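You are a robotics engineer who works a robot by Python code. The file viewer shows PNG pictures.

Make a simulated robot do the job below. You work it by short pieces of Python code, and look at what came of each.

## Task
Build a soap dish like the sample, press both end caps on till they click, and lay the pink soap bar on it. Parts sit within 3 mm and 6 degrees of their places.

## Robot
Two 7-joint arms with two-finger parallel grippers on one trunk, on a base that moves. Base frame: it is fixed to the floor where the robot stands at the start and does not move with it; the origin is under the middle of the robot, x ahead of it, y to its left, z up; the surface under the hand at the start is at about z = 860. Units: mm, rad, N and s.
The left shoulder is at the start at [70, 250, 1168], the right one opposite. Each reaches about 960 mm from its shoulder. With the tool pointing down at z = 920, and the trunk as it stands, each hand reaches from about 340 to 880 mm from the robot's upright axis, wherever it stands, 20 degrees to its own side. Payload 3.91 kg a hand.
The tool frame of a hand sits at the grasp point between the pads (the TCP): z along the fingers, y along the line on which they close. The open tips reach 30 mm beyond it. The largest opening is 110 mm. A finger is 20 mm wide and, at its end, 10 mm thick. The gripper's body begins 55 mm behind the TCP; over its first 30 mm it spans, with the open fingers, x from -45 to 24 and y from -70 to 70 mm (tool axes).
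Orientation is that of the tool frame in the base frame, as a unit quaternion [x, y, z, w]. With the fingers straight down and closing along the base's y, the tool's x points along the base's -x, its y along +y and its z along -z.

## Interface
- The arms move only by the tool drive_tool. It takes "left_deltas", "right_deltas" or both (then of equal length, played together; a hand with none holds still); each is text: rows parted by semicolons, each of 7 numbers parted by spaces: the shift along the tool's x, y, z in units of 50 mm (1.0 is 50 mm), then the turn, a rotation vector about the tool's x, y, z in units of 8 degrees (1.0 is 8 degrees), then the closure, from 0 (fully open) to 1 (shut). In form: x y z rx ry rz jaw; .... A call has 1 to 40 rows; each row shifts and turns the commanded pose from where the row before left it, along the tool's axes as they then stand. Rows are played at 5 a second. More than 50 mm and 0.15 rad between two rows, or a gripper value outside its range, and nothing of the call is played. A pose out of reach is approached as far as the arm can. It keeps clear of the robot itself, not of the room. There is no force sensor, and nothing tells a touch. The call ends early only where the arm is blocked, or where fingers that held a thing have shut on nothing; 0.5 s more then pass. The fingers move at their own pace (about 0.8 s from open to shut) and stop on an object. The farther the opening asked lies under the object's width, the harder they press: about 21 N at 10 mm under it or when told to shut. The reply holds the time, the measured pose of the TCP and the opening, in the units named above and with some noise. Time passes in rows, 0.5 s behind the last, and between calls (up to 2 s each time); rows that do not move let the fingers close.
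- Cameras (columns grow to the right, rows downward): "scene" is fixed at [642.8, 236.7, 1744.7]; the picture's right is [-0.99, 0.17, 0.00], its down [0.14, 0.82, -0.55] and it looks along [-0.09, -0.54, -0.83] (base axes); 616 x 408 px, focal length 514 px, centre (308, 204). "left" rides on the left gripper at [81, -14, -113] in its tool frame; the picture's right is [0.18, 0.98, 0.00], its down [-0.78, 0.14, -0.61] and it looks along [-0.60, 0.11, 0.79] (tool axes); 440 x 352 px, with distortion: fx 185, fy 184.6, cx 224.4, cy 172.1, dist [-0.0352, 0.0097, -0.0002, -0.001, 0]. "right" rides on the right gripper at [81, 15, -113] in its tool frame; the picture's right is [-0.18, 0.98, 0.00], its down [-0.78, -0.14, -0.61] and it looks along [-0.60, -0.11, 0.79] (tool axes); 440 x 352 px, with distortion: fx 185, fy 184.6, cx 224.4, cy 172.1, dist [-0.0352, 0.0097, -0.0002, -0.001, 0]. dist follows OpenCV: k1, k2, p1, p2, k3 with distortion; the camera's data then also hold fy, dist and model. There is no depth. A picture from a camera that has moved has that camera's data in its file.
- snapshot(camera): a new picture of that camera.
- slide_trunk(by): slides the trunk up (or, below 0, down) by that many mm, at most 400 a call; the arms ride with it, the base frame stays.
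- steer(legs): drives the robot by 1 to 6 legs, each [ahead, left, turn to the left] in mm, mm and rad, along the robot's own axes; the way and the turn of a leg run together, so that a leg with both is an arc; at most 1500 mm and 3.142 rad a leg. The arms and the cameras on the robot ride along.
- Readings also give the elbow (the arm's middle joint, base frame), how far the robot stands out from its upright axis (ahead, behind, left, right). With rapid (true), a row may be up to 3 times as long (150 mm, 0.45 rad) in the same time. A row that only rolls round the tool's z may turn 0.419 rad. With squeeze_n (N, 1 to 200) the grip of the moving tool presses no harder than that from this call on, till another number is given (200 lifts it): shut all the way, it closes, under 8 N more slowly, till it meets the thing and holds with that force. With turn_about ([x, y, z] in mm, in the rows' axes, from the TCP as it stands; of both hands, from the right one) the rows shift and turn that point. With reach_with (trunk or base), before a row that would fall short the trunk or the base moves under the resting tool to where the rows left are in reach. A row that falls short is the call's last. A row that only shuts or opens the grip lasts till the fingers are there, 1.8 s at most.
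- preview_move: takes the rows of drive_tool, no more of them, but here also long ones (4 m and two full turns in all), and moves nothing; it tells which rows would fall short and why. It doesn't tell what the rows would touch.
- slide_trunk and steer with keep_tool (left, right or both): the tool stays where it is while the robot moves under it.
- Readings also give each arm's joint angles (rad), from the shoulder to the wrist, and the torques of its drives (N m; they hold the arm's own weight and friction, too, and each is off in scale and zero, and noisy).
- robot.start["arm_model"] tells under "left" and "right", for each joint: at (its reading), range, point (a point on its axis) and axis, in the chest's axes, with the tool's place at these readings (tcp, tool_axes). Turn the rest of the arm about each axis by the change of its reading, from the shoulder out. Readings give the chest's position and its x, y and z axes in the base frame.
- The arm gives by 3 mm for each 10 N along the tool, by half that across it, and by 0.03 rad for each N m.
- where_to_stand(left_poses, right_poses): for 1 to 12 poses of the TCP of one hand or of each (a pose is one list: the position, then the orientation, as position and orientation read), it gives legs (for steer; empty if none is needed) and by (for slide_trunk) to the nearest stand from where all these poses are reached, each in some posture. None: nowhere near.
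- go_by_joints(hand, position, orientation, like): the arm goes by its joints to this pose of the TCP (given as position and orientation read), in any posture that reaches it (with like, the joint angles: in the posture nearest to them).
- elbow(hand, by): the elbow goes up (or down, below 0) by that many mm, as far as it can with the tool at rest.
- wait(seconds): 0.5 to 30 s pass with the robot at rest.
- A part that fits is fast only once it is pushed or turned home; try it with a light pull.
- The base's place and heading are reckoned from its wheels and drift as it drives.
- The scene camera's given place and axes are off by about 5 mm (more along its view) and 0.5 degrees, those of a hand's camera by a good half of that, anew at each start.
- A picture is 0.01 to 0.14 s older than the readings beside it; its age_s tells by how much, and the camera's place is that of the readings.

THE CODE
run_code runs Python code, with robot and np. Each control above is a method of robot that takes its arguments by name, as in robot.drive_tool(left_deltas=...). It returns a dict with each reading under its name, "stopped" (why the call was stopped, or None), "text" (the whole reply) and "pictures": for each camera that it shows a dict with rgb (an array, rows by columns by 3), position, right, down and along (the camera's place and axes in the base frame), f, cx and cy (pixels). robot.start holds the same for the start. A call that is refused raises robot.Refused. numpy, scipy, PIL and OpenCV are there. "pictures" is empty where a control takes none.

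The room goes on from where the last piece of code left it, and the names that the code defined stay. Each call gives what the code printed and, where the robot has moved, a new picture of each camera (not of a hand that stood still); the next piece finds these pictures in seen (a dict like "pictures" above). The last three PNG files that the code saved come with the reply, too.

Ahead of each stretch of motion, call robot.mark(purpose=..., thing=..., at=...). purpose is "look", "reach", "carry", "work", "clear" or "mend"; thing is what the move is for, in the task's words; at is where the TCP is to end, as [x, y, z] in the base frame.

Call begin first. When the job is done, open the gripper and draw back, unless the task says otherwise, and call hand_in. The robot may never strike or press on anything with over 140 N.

Request:
begin()

```text
The code runs in /workdir/runs/start0.
time_s: 0.0
left_position: [501.5, 10.7, 1210.3]
left_orientation: [-0.001, 1.0, 0.001, 0.0]
left_gripper_width: 110.0
left_joint angles: [1.866, 0.323, -1.309, 1.688, -1.239, 1.878, -1.688]
left_joint torques: [33.75, -0.39, 4.41, -1.47, 0.32, -0.12, 0.08]
left_elbow: [436.6, 361.2, 1287.5]
right_position: [413.5, -478.4, 1122.9]
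right_orientation: [0.0, 1.0, 0.001, 0.0]
right_gripper_width: 109.8
right_joint angles: [0.133, 1.869, 0.084, 2.053, 1.934, -1.621, 0.485]
right_joint torques: [7.35, 17.28, 7.59, -2.77, 0.0, -0.06, -0.36]
right_elbow: [74.3, -635.3, 1289.6]
trunk travel left (down, up): [-603.0, 337.0]
robot x, y, heading: [-0.8, -3.5, -0.0]
stands out: [546.0, 290.0, 429.0, 715.0]
chest position: [3.4, -2.5, 1167.6]
chest axes: [[1.0, 0.0, -0.0031], [0.0, 1.0, 0.0016], [0.0031, -0.0016, 1.0]]
at 0 s; pictures: scene, right, left
```

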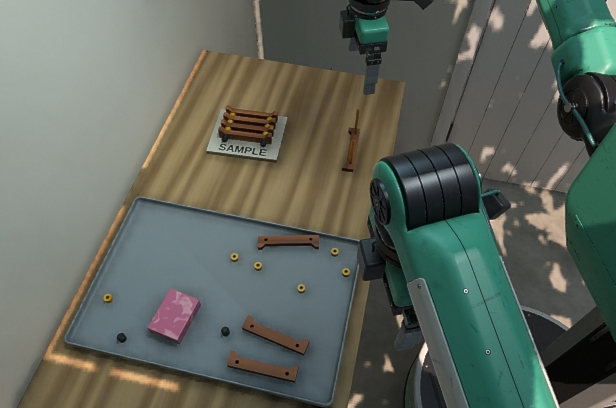

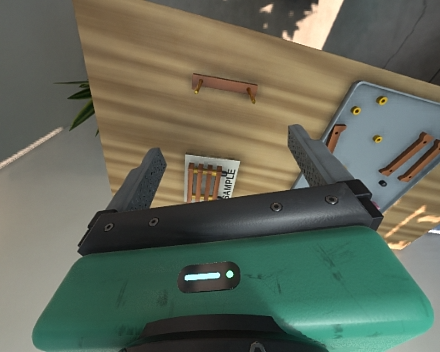

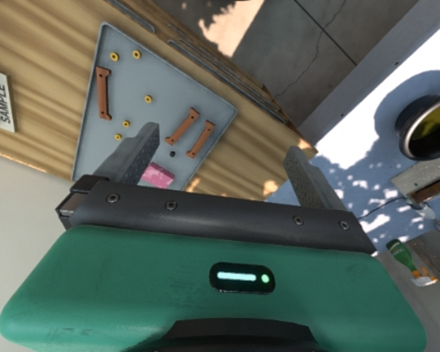

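```python
from PIL import Image
import cv2
S=robot.start
print(S.keys())
for k,v in S['pictures'].items():
    print(k,{a:b for a,b in v.items() if a!='rgb'})
print(S['arm_model'])
def crop(p,box,s,name):
    im=Image.fromarray(p['rgb'] if isinstance(p,dict) else p).crop(box)
    im=im.resize((im.width*s,im.height*s),Image.BICUBIC); im.save(name); return im
crop(S['pictures']['scene'],(190,80,390,190),6,'a.png')
crop(S['pictures']['scene'],(60,190,380,408),4,'b.png')
crop(S['pictures']['right'],(160,50,290,220),6,'c.png')
```

```text
dict_keys(['stopped', 'text', 'time_s', 'left_position', 'left_orientation', 'left_gripper_width', 'left_joint angles', 'left_joint torques', 'left_elbow', 'right_position', 'right_orientation', 'right_gripper_width', 'right_joint angles', 'right_joint torques', 'right_elbow', 'trunk travel left (down, up)', 'robot x, y, heading', 'stands out', 'chest position', 'chest axes', 'pictures', 'arm_model'])
scene {'position': array([ 642.8,  236.7, 1744.7]), 'right': array([-0.9851,  0.1722,  0.    ]), 'down': array([ 0.1438,  0.8223, -0.5505]), 'along': array([-0.0948, -0.5423, -0.8348]), 'f': 513.8, 'cx': 308.0, 'cy': 204.0, 'age_s': 0.04}
right {'position': array([ 331.9, -462.1, 1235.5]), 'right': array([0.1786, 0.9839, 0.0012]), 'down': array([ 0.7761, -0.1416,  0.6144]), 'along': array([ 0.6047, -0.1088, -0.7889]), 'f': 185.0, 'cx': 224.4, 'cy': 172.1, 'fy': 184.6, 'dist': array([-0.0352,  0.0097, -0.0002, -0.001 ,  0.    ]), 'model': 'radial', 'age_s': 0.046}
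left {'position': array([ 419.8,   -4.3, 1323.3]), 'right': array([-0.1776,  0.9841,  0.0011]), 'down': array([0.7761, 0.1394, 0.615 ]), 'along': array([ 0.6051,  0.11  , -0.7885]), 'f': 185.0, 'cx': 224.4, 'cy': 172.1, 'fy': 184.6, 'dist': array([-0.0352,  0.0097, -0.0002, -0.001 ,  0.    ]), 'model': 'radial', 'age_s': 0.041}
{'left': {'at': [1.86541, 0.32358, -1.30882, 1.68808, -1.23883, 1.87728, -1.68704], 'range': [[-1.15192, 2.96706], [-0.40143, 2.56563], [-2.56563, 2.56563], [0.03491, 2.51327], [-2.86234, 2.86234], [-2.00713, 2.00713], [-3.00197, 3.00197]], 'point': [[66.4, 176.3, 0.3], [66.4, 251.9, 0.1], [175.1, 290.1, 33.5], [433.3, 360.9, 118.0], [464.8, 253.1, 160.3], [492.5, 15.0, 236.9], [492.8, 14.9, 181.9]], 'axis': [[0.0, -1.0, 0.0016], [-0.2933, 0.0015, 0.956], [-0.9064, -0.3184, -0.2776], [0.362, -0.247, -0.8989], [-0.11, 0.9462, -0.3043], [0.9931, 0.1171, 0.0052], [-0.0054, 0.0021, 1.0]], 'slides': [False, False, False, False, False, False, False], 'tcp': [493.5, 14.6, 46.9], 'tool_axes': [[-1.0, -0.0011, -0.0054], [-0.0011, 1.0, -0.0021], [0.0054, -0.0021, -1.0]]}, 'right': {'at': [0.13299, 1.86995, 0.08378, 2.05321, 1.9347, -1.62071, 0.48433], 'range': [[-1.15192, 2.96706], [-0.40143, 2.56563], [-2.56563, 2.56563], [0.03491, 2.51327], [-2.86234, 2.86234], [-2.00713, 2.00713], [-3.00197, 3.00197]], 'point': [[66.4, -172.5, 0.8], [66.4, -248.1, 0.9], [61.6, -362.8, 36.2], [69.9, -629.7, 122.6], [182.9, -591.3, 136.2], [405.2, -474.3, 149.7], [405.5, -474.4, 94.7]], 'axis': [[0.0, -1.0, 0.0016], [-0.9908, -0.0002, -0.1357], [-0.04, -0.9551, 0.2936], [-0.2121, 0.2952, 0.9316], [0.8836, 0.4652, 0.0537], [0.4656, -0.885, 0.0044], [0.0054, -0.0022, -1.0]], 'slides': [False, False, False, False, False, False, False], 'tcp': [406.2, -474.7, -40.3], 'tool_axes':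 [[-1.0, 0.0, -0.0054], [0.0, 1.0, -0.0022], [0.0054, -0.0022, -1.0]]}}
at 0 s; pictures: a.png, b.png, c.png
```

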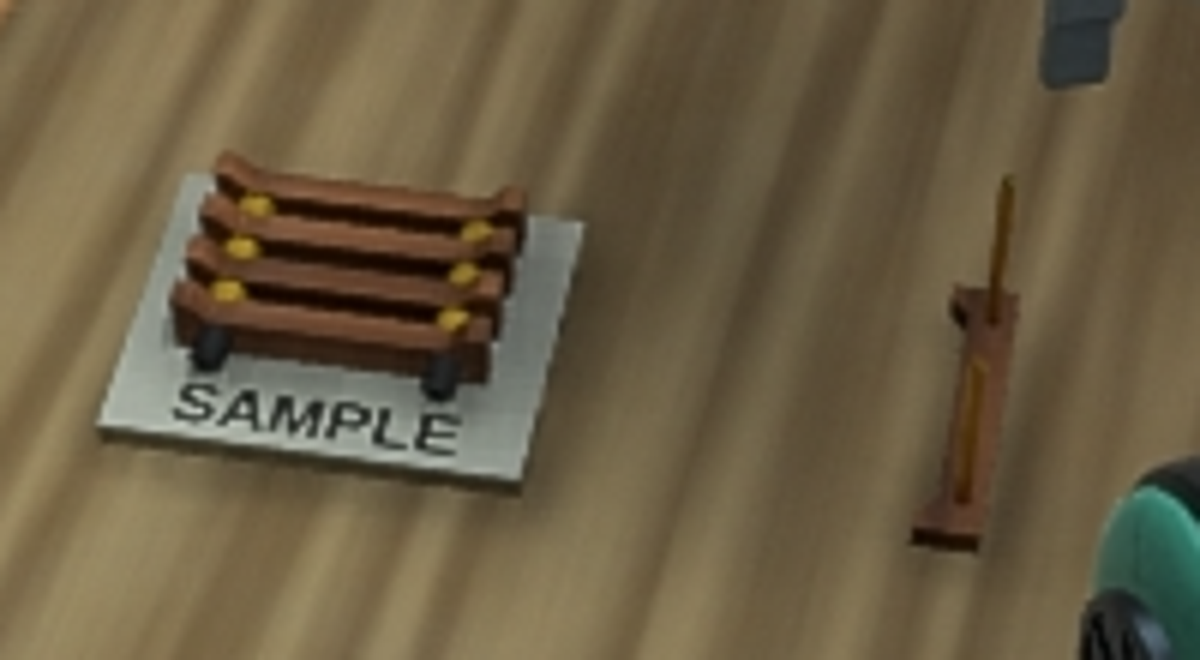

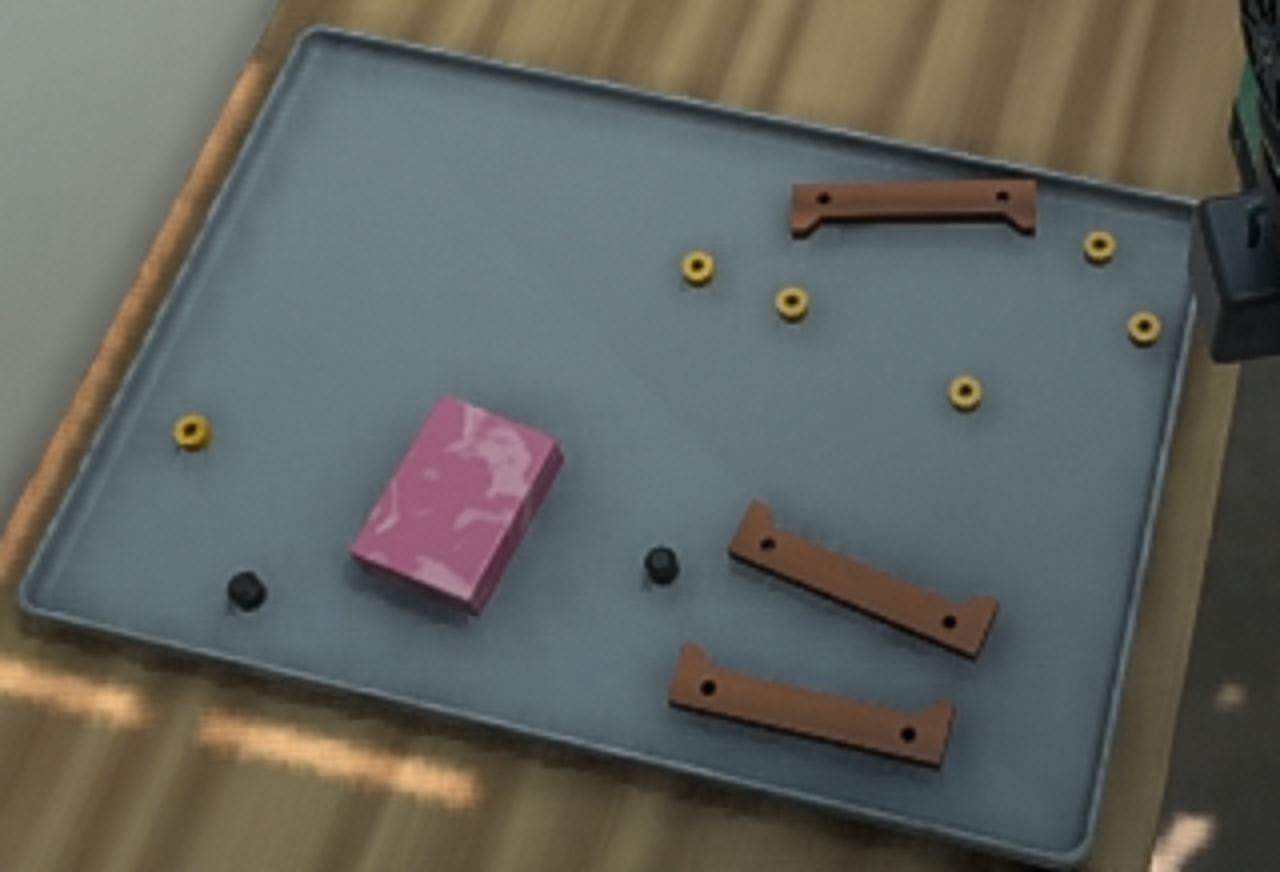

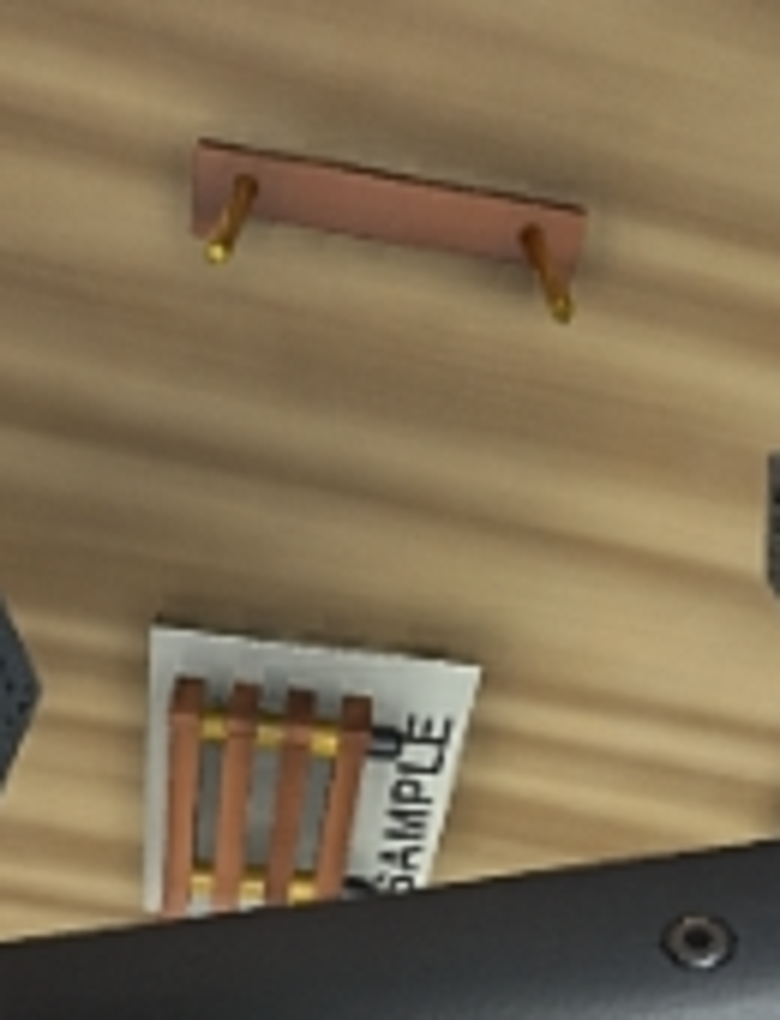

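```python
from scipy.spatial.transform import Rotation as Rot
np.set_printoptions(precision=2,suppress=True,linewidth=160)
def snap(cam,n=1):
    ims=[];ps=[]
    for i in range(n):
        r=robot.snapshot(camera=cam); p=r['pictures'][cam]; ims.append(p['rgb'].astype(float)); ps.append(p)
    p=dict(ps[-1]); p['avg']=np.mean(ims,0); p['rgb']=np.clip(p['avg']+.5,0,255).astype(np.uint8)
    for k in ['position','right','down','along']:
        p[k]=np.mean([q[k] for q in ps],0)
    return p
def camR(p):
    M=np.array([p['right'],p['down'],p['along']]).T
    U,_,Vt=np.linalg.svd(M); return U@Vt
def KD(p):
    K=np.array([[p['f'],0,p['cx']],[0,p.get('fy',p['f']),p['cy']],[0,0,1.]])
    return K,np.array(p.get('dist',np.zeros(5)),float)
def ray(p,uv):
    K,D=KD(p)
    uv=np.array(uv,float).reshape(-1,1,2)
    n=cv2.undistortPointsIter(uv,K,D,None,None,(3,50,1e-9)).reshape(-1,2)
    d=np.c_[n,np.ones(len(n))]@camR(p).T
    return d/np.linalg.norm(d,axis=1)[:,None]
def onz(p,uv,z):
    d=ray(p,uv); o=np.array(p['position'])
    r=o+d*((z-o[2])/d[:,2])[:,None]
    return r if len(r)>1 else r[0]
def proj(p,X):
    K,D=KD(p); X=np.array(X,float).reshape(-1,3)
    c=(X-p['position'])@camR(p)
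    uv,_=cv2.projectPoints(c,np.zeros(3),np.zeros(3),K,D)
    return uv.reshape(-1,2)
def tri(obs):
    A=np.zeros((3,3));b=np.zeros(3)
    for p,uv in obs:
        d=ray(p,uv)[0];M=np.eye(3)-np.outer(d,d);A+=M;b+=M@p['position']
    X=np.linalg.solve(A,b)
    return X,[ (proj(p,X)[0]-uv).round(2) for p,uv in obs]
r=robot.snapshot(camera='scene'); print(r['text'])
sc0=snap('scene',8); r0=snap('right',8); l0=snap('left',8)
from PIL import ImageDraw
def zoom(p,box,s,name,pts=None,grid=10,gain=1.0):
    a=p['rgb'] if isinstance(p,dict) else p
    if gain!=1: a=np.clip(a.astype(float)*gain,0,255).astype(np.uint8)
    im=Image.fromarray(a).crop(box)
    im=im.resize((im.width*s,im.height*s),Image.BICUBIC)
    d=ImageDraw.Draw(im)
    if grid:
        for u in range((box[0]//grid+1)*grid,box[2],grid):
            x=(u-box[0]+.5)*s; d.line([x,0,x,6],fill='white'); d.text((x+2,6),str(u),fill='white')
        for v in range((box[1]//grid+1)*grid,box[3],grid):
            y=(v-box[1]+.5)*s; d.line([0,y,6,y],fill='white'); d.text((8,y-5),str(v),fill='white')
    if pts is not None:
        for u,v in pts:
            x=(u-box[0]+.5)*s;y=(v-box[1]+.5)*s
            d.ellipse([x-1.2,y-1.2,x+1.2,y+1.2],fill=(0,255,255))
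    if name: im.save(name)
    return im
zoom(sc0,(200,95,300,170),12,'a.png',gain=1.4)
zoom(sc0,(325,100,385,180),12,'b.png',gain=1.4)
zoom(r0,(180,60,270,120),12,'c.png')
print(robot.snapshot(camera='scene')['time_s'] if 'time_s' in r else r.keys())
```

```text
taken
dict_keys(['stopped', 'text', 'taken', 'pictures'])
at 0 s; pictures: a.png, b.png, c.png
```

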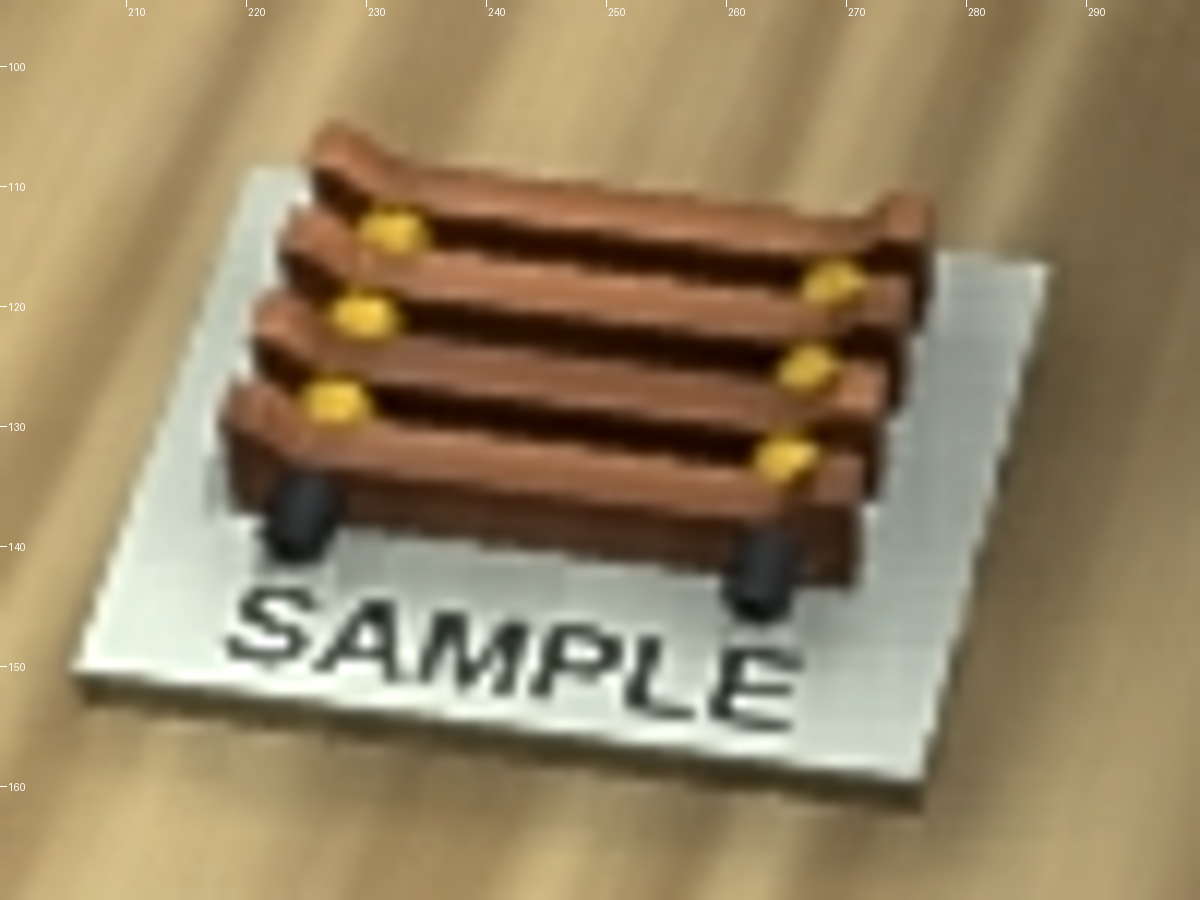

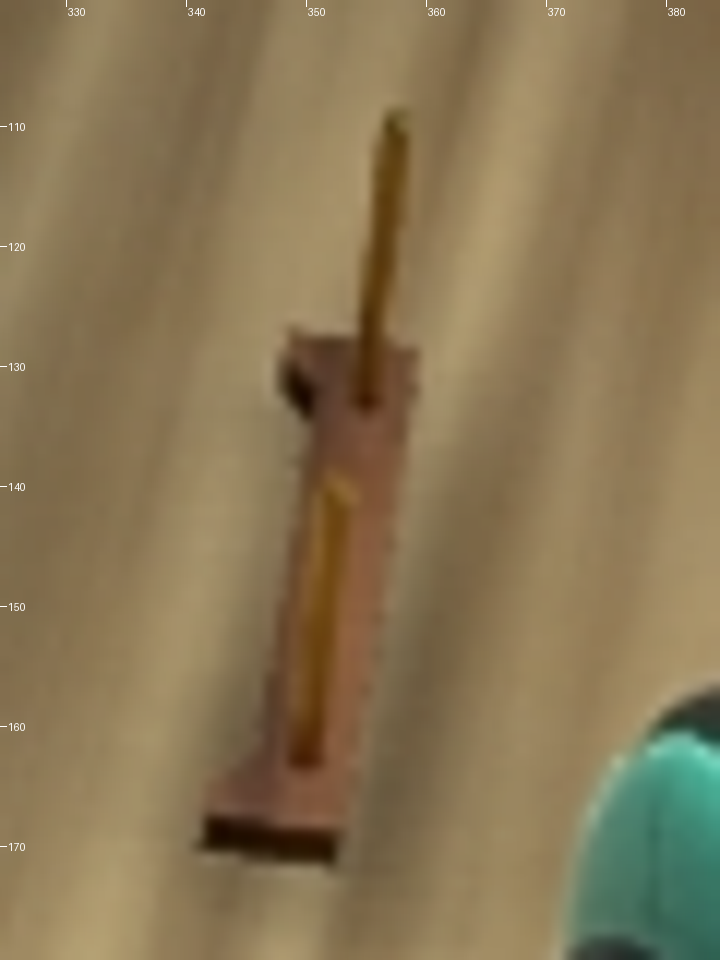

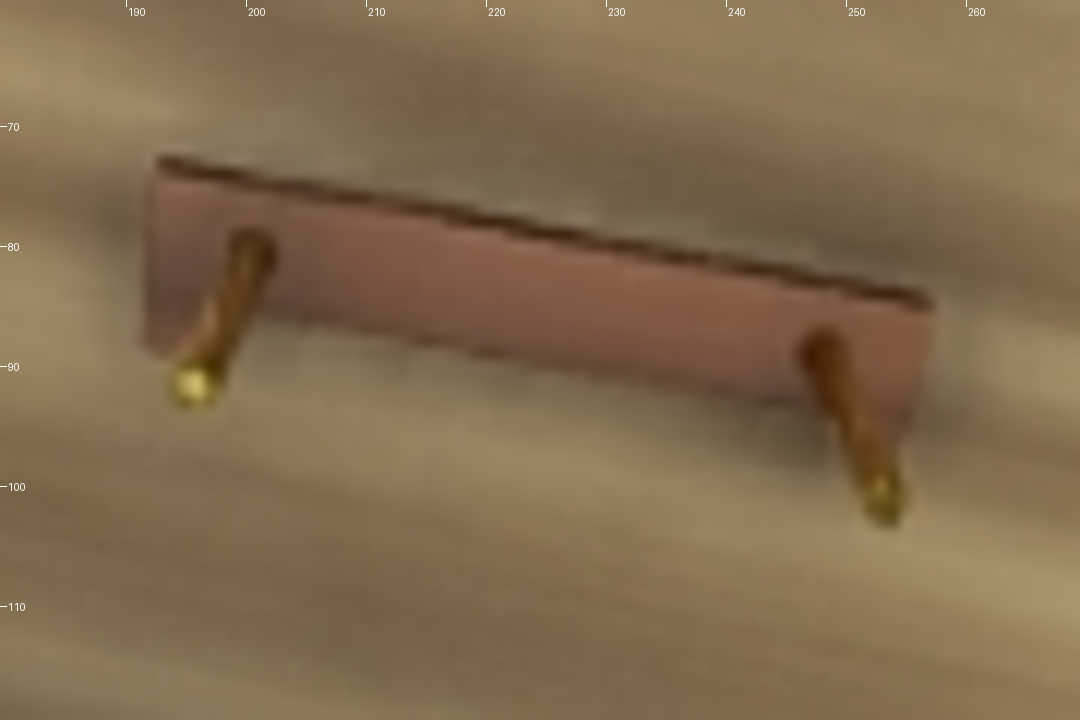

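```python
for n,a,b in [('tipA',(357.5,109.3),(195.6,91.6)),('tipB',(352.6,139.8),(253.2,101.2)),('footA',(354.9,132.8),(200.6,80.0)),('footB',(349.9,162.6),(247.8,88.5)),('c1',(359.4,128.5),(192.4,73.5)),('c2',(352.9,168.6),(257.1,85.3))]:
    print(n,tri([(sc0,a),(r0,b)]))
print('base on z', onz(r0,[(200.6,80),(247.8,88.5),(192.4,73.5),(257.1,85.3),(191.2,88.5)],869))
print('base on z', onz(sc0,[(354.9,132.8),(349.9,162.6),(359.4,128.5),(352.9,168.6),(341.5,167.2)],869))
zoom(sc0,(215,225,365,305),8,'a.png')
zoom(sc0,(205,305,325,390),10,'b.png')
zoom(l0,(85,35,225,190),7,'c.png')
```

```text
tipA (array([ 401.1 , -520.93,  924.49]), [array([-0.06, -0.04]), array([ 0.04, -0.1 ])])
tipB (array([ 431.5 , -432.66,  930.37]), [array([0.3 , 0.14]), array([-0.18,  0.42])])
footA (array([ 400.11, -520.82,  847.07]), [array([0.27, 0.13]), array([-0.12,  0.36])])
footB (array([ 431.01, -433.56,  852.46]), [array([0.54, 0.23]), array([-0.26,  0.67])])
c1 (array([ 386.43, -533.5 ,  845.2 ]), [array([0.25, 0.11]), array([-0.1 ,  0.34])])
c2 (array([ 428.21, -415.41,  853.53]), [array([0.64, 0.25]), array([-0.31,  0.79])])
base on z [[ 395.7  -517.14  869.  ]
 [ 425.63 -434.19  869.  ]
 [ 382.6  -528.81  869.  ]
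 [ 423.03 -416.62  869.  ]
 [ 406.75 -538.13  869.  ]]
base on z [[ 406.55 -502.79  869.  ]
 [ 435.95 -421.94  869.  ]
 [ 393.69 -513.55  869.  ]
 [ 433.14 -404.96  869.  ]
 [ 456.38 -412.85  869.  ]]
at 0 s; pictures: a.png, b.png, c.png
```

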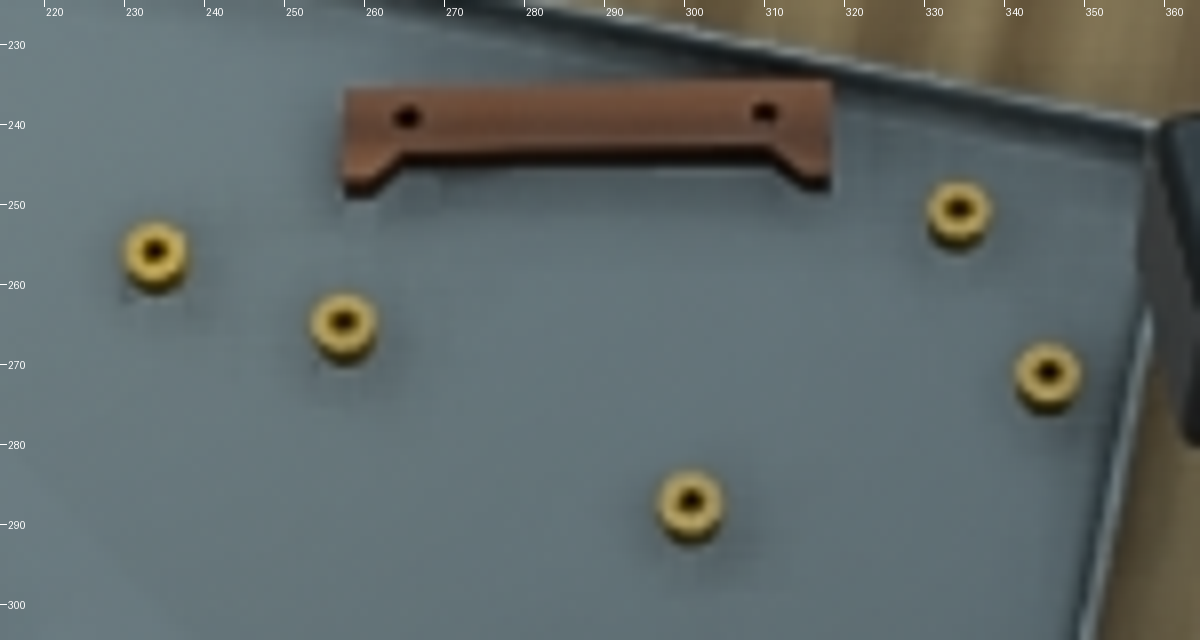

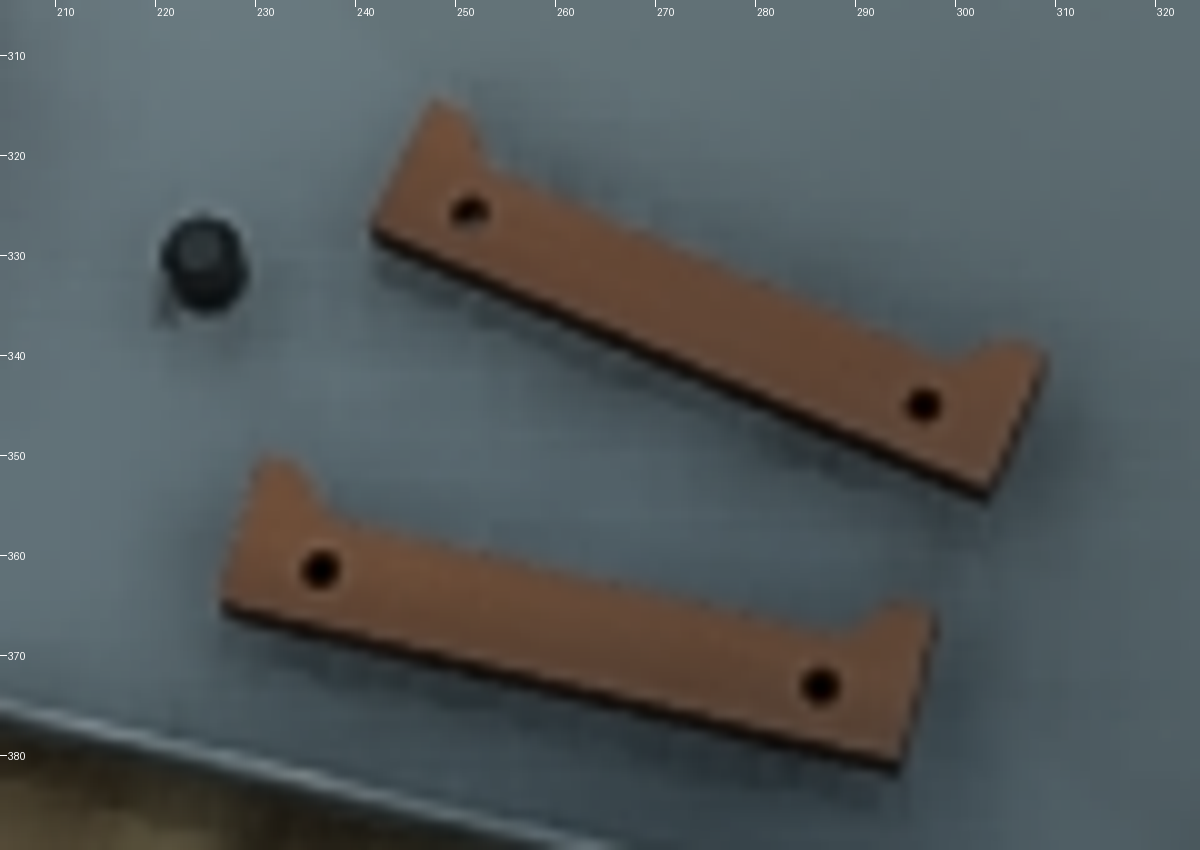

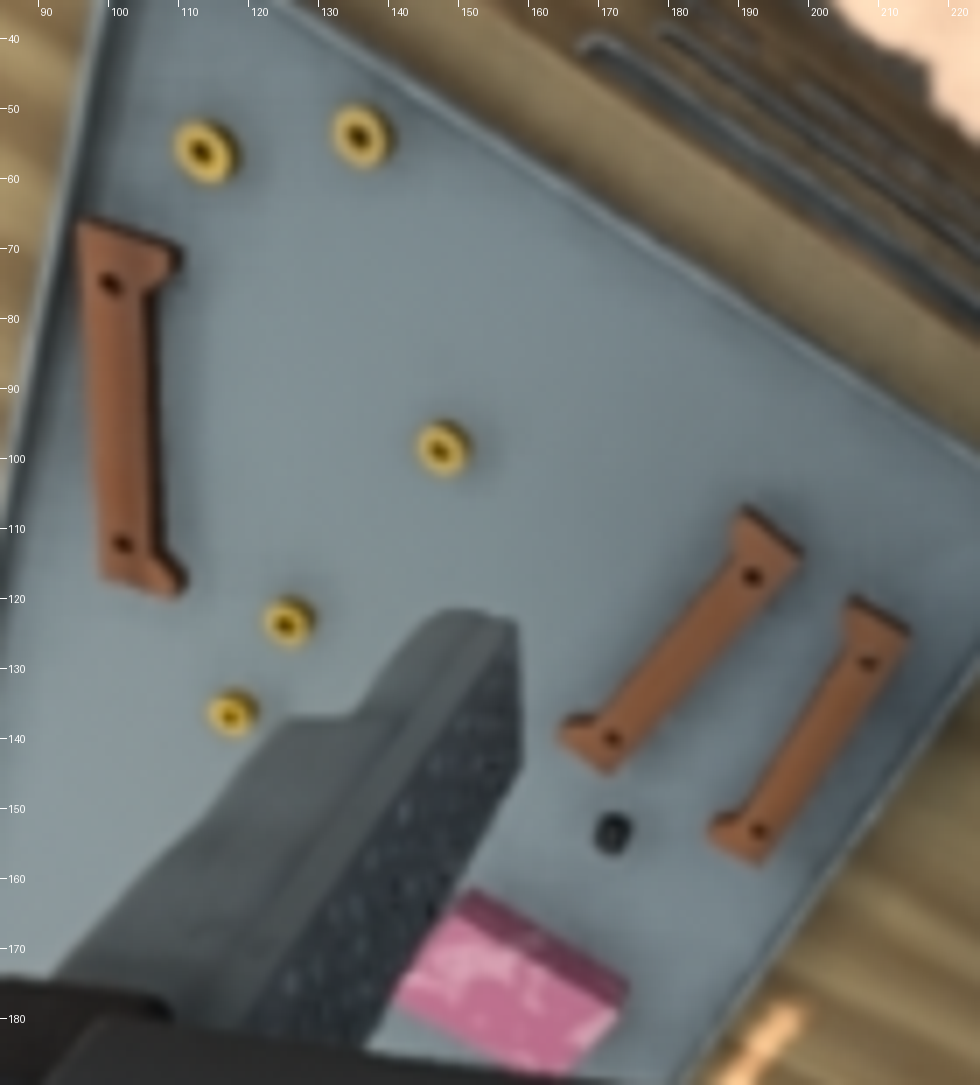

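```python
zoom(r0,(320,85,440,200),9,'a.png')
zoom(sc0,(95,280,215,355),10,'b.png',gain=1.3)
zoom(r0,(175,145,250,210),14,'c.png')
Ps={'s1':(334.4,250.5),'s2':(345.5,270.9),'s3':(300.9,287.0),'s4':(257.4,264.6),'s5':(233.8,255.7),'h1a':(310.1,238.4),'h1b':(265.4,239.0),'h2a':(296.9,344.9),'h2b':(251.5,325.6),'h3a':(286.5,373.0),'h3b':(236.6,361.4)}
Pl={'s1':(113.4,56.1),'s2':(135.9,54.0),'s3':(147.3,98.8),'s4':(125.3,123.6),'s5':(117.3,136.7),'h1a':(100.3,75.0),'h1b':(102.1,112.2),'h2a':(192.0,116.8),'h2b':(172.0,140.0),'h3a':(208.6,129.2),'h3b':(193.0,153.2)}
for k in Ps: print(k,tri([(sc0,Ps[k]),(l0,Pl[k])]),onz(sc0,Ps[k],865),onz(l0,Pl[k],865))
```

```text
s1 (array([ 507.42, -237.22,  839.98]), [array([-0.46, -1.95]), array([1.98, 0.06])]) [ 511.14 -219.77  865.  ] [ 503.48 -229.35  865.  ]
s2 (array([ 495.09, -189.28,  837.17]), [array([-0.52, -1.26]), array([ 1.22, -0.14])]) [ 499.2  -173.47  865.  ] [ 491.48 -181.28  865.  ]
s3 (array([ 587.23, -165.54,  849.9 ]), [array([-0.59, -1.54]), array([ 1.28, -0.21])]) [ 587.6 -155.5  865. ] [ 582.94 -163.49  865.  ]
s4 (array([ 662.04, -225.33,  854.96]), [array([-0.45, -2.22]), array([ 1.78, -0.16])]) [ 661.54 -215.28  865.  ] [ 658.1  -225.31  865.  ]
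s5 (array([ 704.67, -251.33,  857.77]), [array([-0.35, -2.41]), array([ 1.9 , -0.15])]) [ 703.99 -242.01  865.  ] [ 701.63 -252.79  865.  ]
h1a (array([ 550.77, -268.83,  848.95]), [array([-0.3, -2.4]), array([2.43, 0.18])]) [ 552.78 -254.32  865.  ] [ 546.85 -265.26  865.  ]
h1b (array([ 639.15, -278.53,  857.02]), [array([-0.25, -2.55]), array([2.3 , 0.02])]) [ 639.44 -268.1   865.  ] [ 636.32 -279.66  865.  ]
h2a (array([612.58, -53.46, 855.93]), [array([-0.4 , -0.61]), array([ 0.45, -0.17])]) [612.38 -49.32 865.  ] [609.48 -53.6  865.  ]
h2b (array([ 687.12, -101.82,  860.62]), [array([-0.6 , -1.36]), array([ 0.92, -0.25])]) [686.14 -97.48 865.  ] [ 685.84 -103.41  865.  ]
h3a (array([637.7 ,  -6.89, 860.44]), [array([-0.28, -0.39]), array([ 0.27, -0.12])]) [637.36  -4.92 865.  ] [636.01  -7.52 865.  ]
h3b (array([719.18, -41.26, 862.92]), [array([-0.5 , -0.95]), array([ 0.59, -0.2 ])]) [718.31 -38.85 865.  ] [718.83 -42.72 865.  ]
at 0 s; pictures: a.png, b.png, c.png
```

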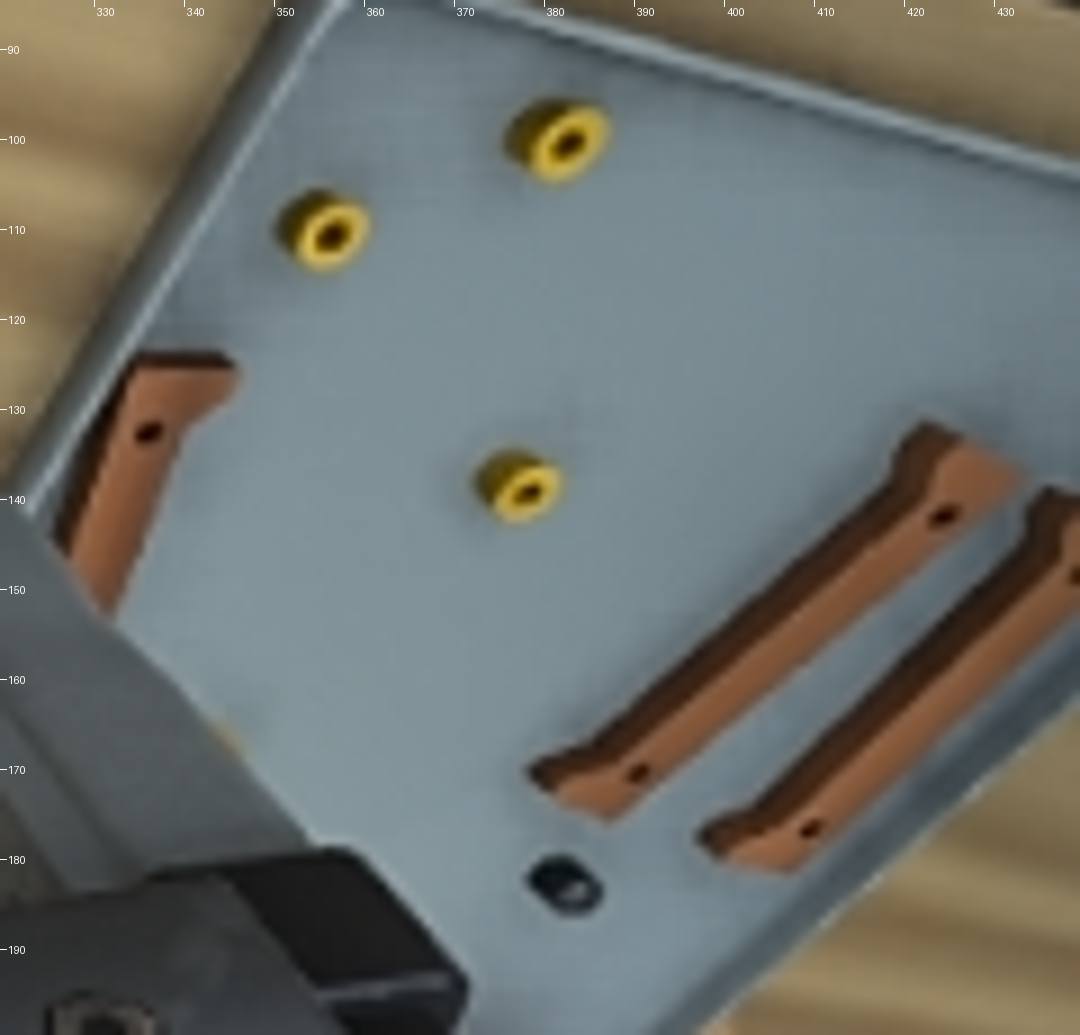

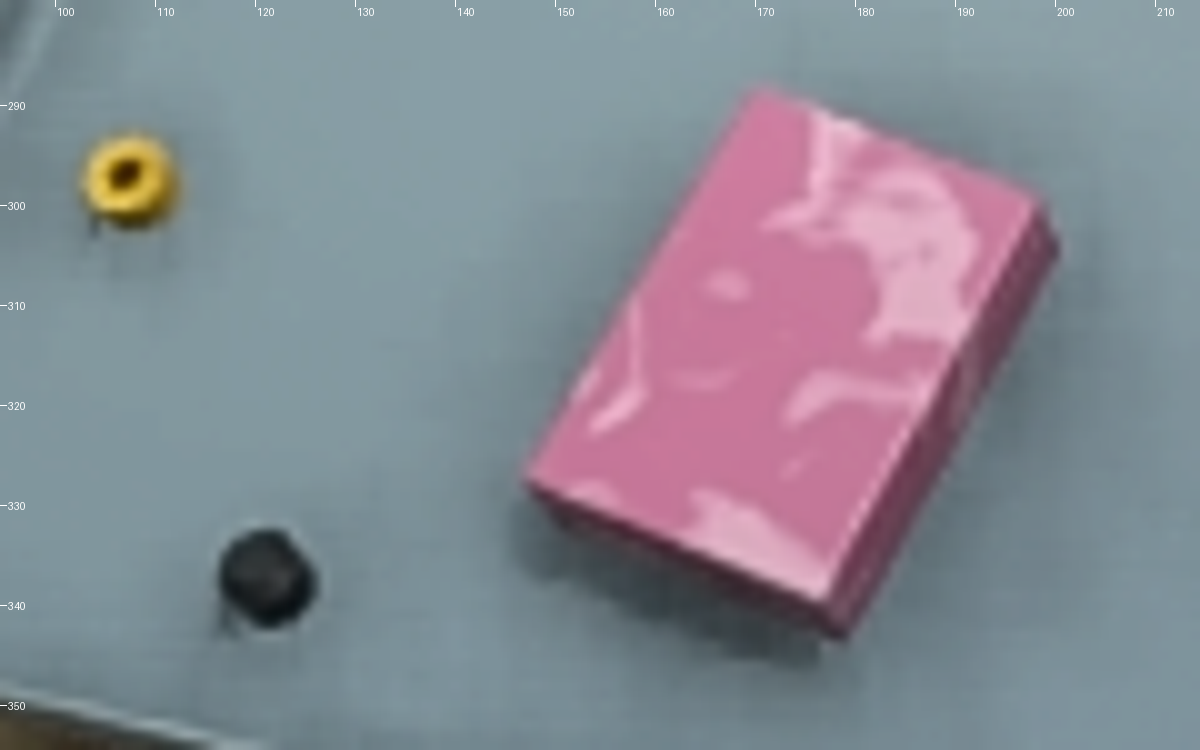

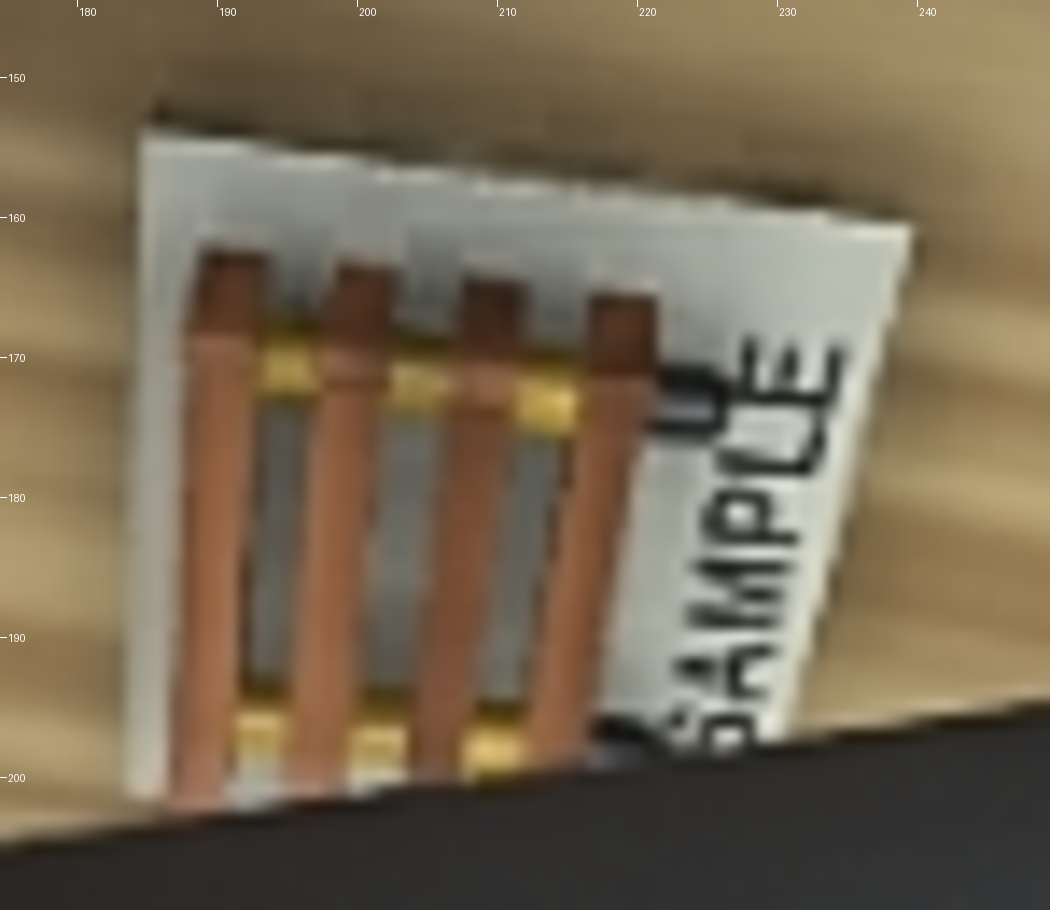

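```python
from scipy.optimize import least_squares
Pr={'s1':(356.4,110.6),'s2':(382.7,100.6),'s3':(378.2,139.2),'h1a':(336.0,132.5),'h2a':(424.3,141.8),'h2b':(390.4,170.4),'h3b':(409.6,176.7),
 'tipA':(195.6,91.6),'tipB':(253.2,101.2),'footA':(200.6,80.0),'footB':(247.8,88.5),'c1':(192.4,73.5),'c2':(257.1,85.3),'p1':(184.3,153.6),'p2':(239.8,160.7),'cap1':(383.3,183.5)}
Ps.update({'tipA':(357.5,109.3),'tipB':(352.6,139.8),'footA':(354.9,132.8),'footB':(349.9,162.6),'c1':(359.4,128.5),'c2':(352.9,168.6),'p1':(287.3,116.3),'p2':(276.5,159.2),'cap1':(224.3,329.6),'s6':(107,296.9),'cap2':(120.2,336.2)})
Pl.update({'cap1':(171.7,154.3)})
def corr(p,c):
    q=dict(p); R=camR(p); R2=R@Rot.from_rotvec(c[3:6]).as_matrix()
    q['position']=np.array(p['position'])+R@c[:3]
    q['right'],q['down'],q['along']=R2.T
    return q
names=list(Ps)
def f(x):
    cs=x[:18].reshape(3,6); X=dict(zip(names,x[18:-4].reshape(-1,3))); zs,zh,zb,zc=x[-4:]
    r=[]
    for c,p,P,(a,b) in zip(cs,[sc0,l0,r0],[Ps,Pl,Pr],[(5,.009),(3,.006),(3,.006)]):
        q=corr(p,c); ks=list(P)
        r+=list(((proj(q,[X[k] for k in ks])-np.array([P[k] for k in ks]))/.3).ravel())
        r+=list(c[:3]/a)+list(c[3:]/b)
    for k in names:
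        if k[0]=='s': r.append((X[k][2]-zs)/.2)
        if k[0]=='h': r.append((X[k][2]-zh)/.2)
        if k[:3]=='cap': r.append((X[k][2]-zc)/.2)
        if k in('footA','footB','c1','c2'): r.append((X[k][2]-zb)/.3)
    r+=list((X['tipA']-X['footA'])[:2]/.4)+list((X['tipB']-X['footB'])[:2]/.4)+[(X['tipA'][2]-X['tipB'][2])/.4,(X['p1'][2]-X['p2'][2])/.3]
    return np.array(r)
x0=np.r_[np.zeros(18),np.array([onz(sc0,Ps[k],940 if 'tip' in k else 865) for k in names]).ravel(),865,865,865,870]
sol=least_squares(f,x0,x_scale='jac')
cov=np.linalg.inv(sol.jac.T@sol.jac); sd=np.sqrt(np.diag(cov))
print(sol.cost); print(sol.x[:18].reshape(3,6)*[1,1,1,57,57,57]); print(sol.x[-4:],sd[-4:])
X0=dict(zip(names,sol.x[18:-4].reshape(-1,3)))
for k,s in zip(names,sd[18:-4].reshape(-1,3)): print(k,X0[k],s)
for a,b in [('h1a','h1b'),('h2a','h2b'),('h3a','h3b'),('tipA','tipB'),('c1','c2')]: d=X0[b]-X0[a]; print(a,np.linalg.norm(d),np.degrees(np.arctan2(d[1],d[0])))
CS,CL,CR=sol.x[:18].reshape(3,6)
sc=corr(sc0,CS)
print('soap',onz(sc,[(170.3,288),(198.5,299.5),(177,339.3),(146.8,327.2)],sol.x[-3]+14))
print('tray',onz(sc,[(137,197),(358,240),(332,406),(64,341)],sol.x[-3]+2))
print('table',onz(sc,[(204,50),(406,82),(349,407),(18,407)],sol.x[-3]-11))
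print('slat3',onz(sc,[(226.5,364.3),(294.5,380.5),(298.2,365.5),(293.5,364.3),(289,368),(237.5,356),(234.5,350.5),(230.3,349.6)],sol.x[-3]))
```

```text
6.312490994430084
[[ 2.77 -1.09 -3.37  0.62  0.31 -0.1 ]
 [-1.67 -0.26  1.89  0.06  0.03 -0.22]
 [ 0.9  -0.12 -0.63 -0.08  0.12  0.32]]
[879.25 881.14 876.03 879.68] [3.67 3.73 3.93 3.84]
s1 [ 502.41 -223.98  879.24] [2.47 2.38 3.67]
s2 [ 490.67 -177.62  879.25] [2.45 2.34 3.67]
s3 [ 578.59 -159.6   879.28] [2.65 2.4  3.68]
s4 [ 651.76 -219.24  879.25] [2.9  2.57 3.68]
s5 [ 693.88 -245.74  879.25] [3.07 2.68 3.68]
h1a [ 543.85 -257.33  881.14] [2.55 2.45 3.72]
h1b [ 629.86 -270.82  881.15] [2.82 2.66 3.73]
h2a [603.44 -53.48 881.1 ] [2.77 2.52 3.73]
h2b [ 676.45 -100.99  881.16] [3.   2.54 3.73]
h3a [628.27  -9.16 881.15] [2.89 2.63 3.73]
h3b [708.19 -42.7  881.17] [3.17 2.66 3.74]
tipA [ 395.43 -513.91  950.92] [2.55 3.15 3.5 ]
tipB [ 424.89 -432.15  950.86] [2.46 2.77 3.49]
footA [ 395.19 -513.86  876.04] [2.57 3.17 3.94]
footB [ 424.84 -432.18  876.01] [2.49 2.8  3.93]
c1 [ 382.   -525.08  876.04] [2.63 3.28 3.95]
c2 [ 422.19 -414.97  876.03] [2.51 2.78 3.93]
p1 [ 537.95 -589.87  876.82] [2.91 3.64 3.93]
p2 [ 580.64 -467.94  876.84] [2.84 3.06 3.93]
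cap1 [ 723.63 -102.02  879.68] [3.2  2.61 3.84]
s6 [ 928.36 -200.62  879.25] [4.3  3.17 3.68]
cap2 [ 902.69 -121.58  879.68] [4.15 3.02 3.85]
h1a 87.06892569867573 -8.913028369828266
h2a 87.10903915025956 -33.056352928772526
h3a 86.67240624060952 -22.76399301497014
tipA 86.9123758712114 70.18137125508402
c1 117.21185345357365 69.94849697470433
soap [[ 811.73 -190.72  895.14]
 [ 763.01 -159.7   895.14]
 [ 803.03  -93.11  895.14]
 [ 853.44 -123.56  895.14]]
tray [[ 875.85 -412.81  883.14]
 [ 453.15 -236.73  883.14]
 [ 564.16   55.69  883.14]
 [ 996.27 -128.05  883.14]]
table [[ 713.69 -862.84  870.14]
 [ 232.13 -660.4   870.14]
 [ 536.05   59.25  870.14]
 [1065.41  -33.51  870.14]]
slat3 [[725.31 -40.83 881.14]
 [617.02   5.18 881.14]
 [606.97 -18.11 881.14]
 [614.43 -21.45 881.14]
 [622.83 -16.65 881.14]
 [705.74 -51.65 881.14]
 [709.85 -61.95 881.14]
 [716.76 -64.73 881.14]]
at 0 s; pictures: none, as the robot has not moved
```

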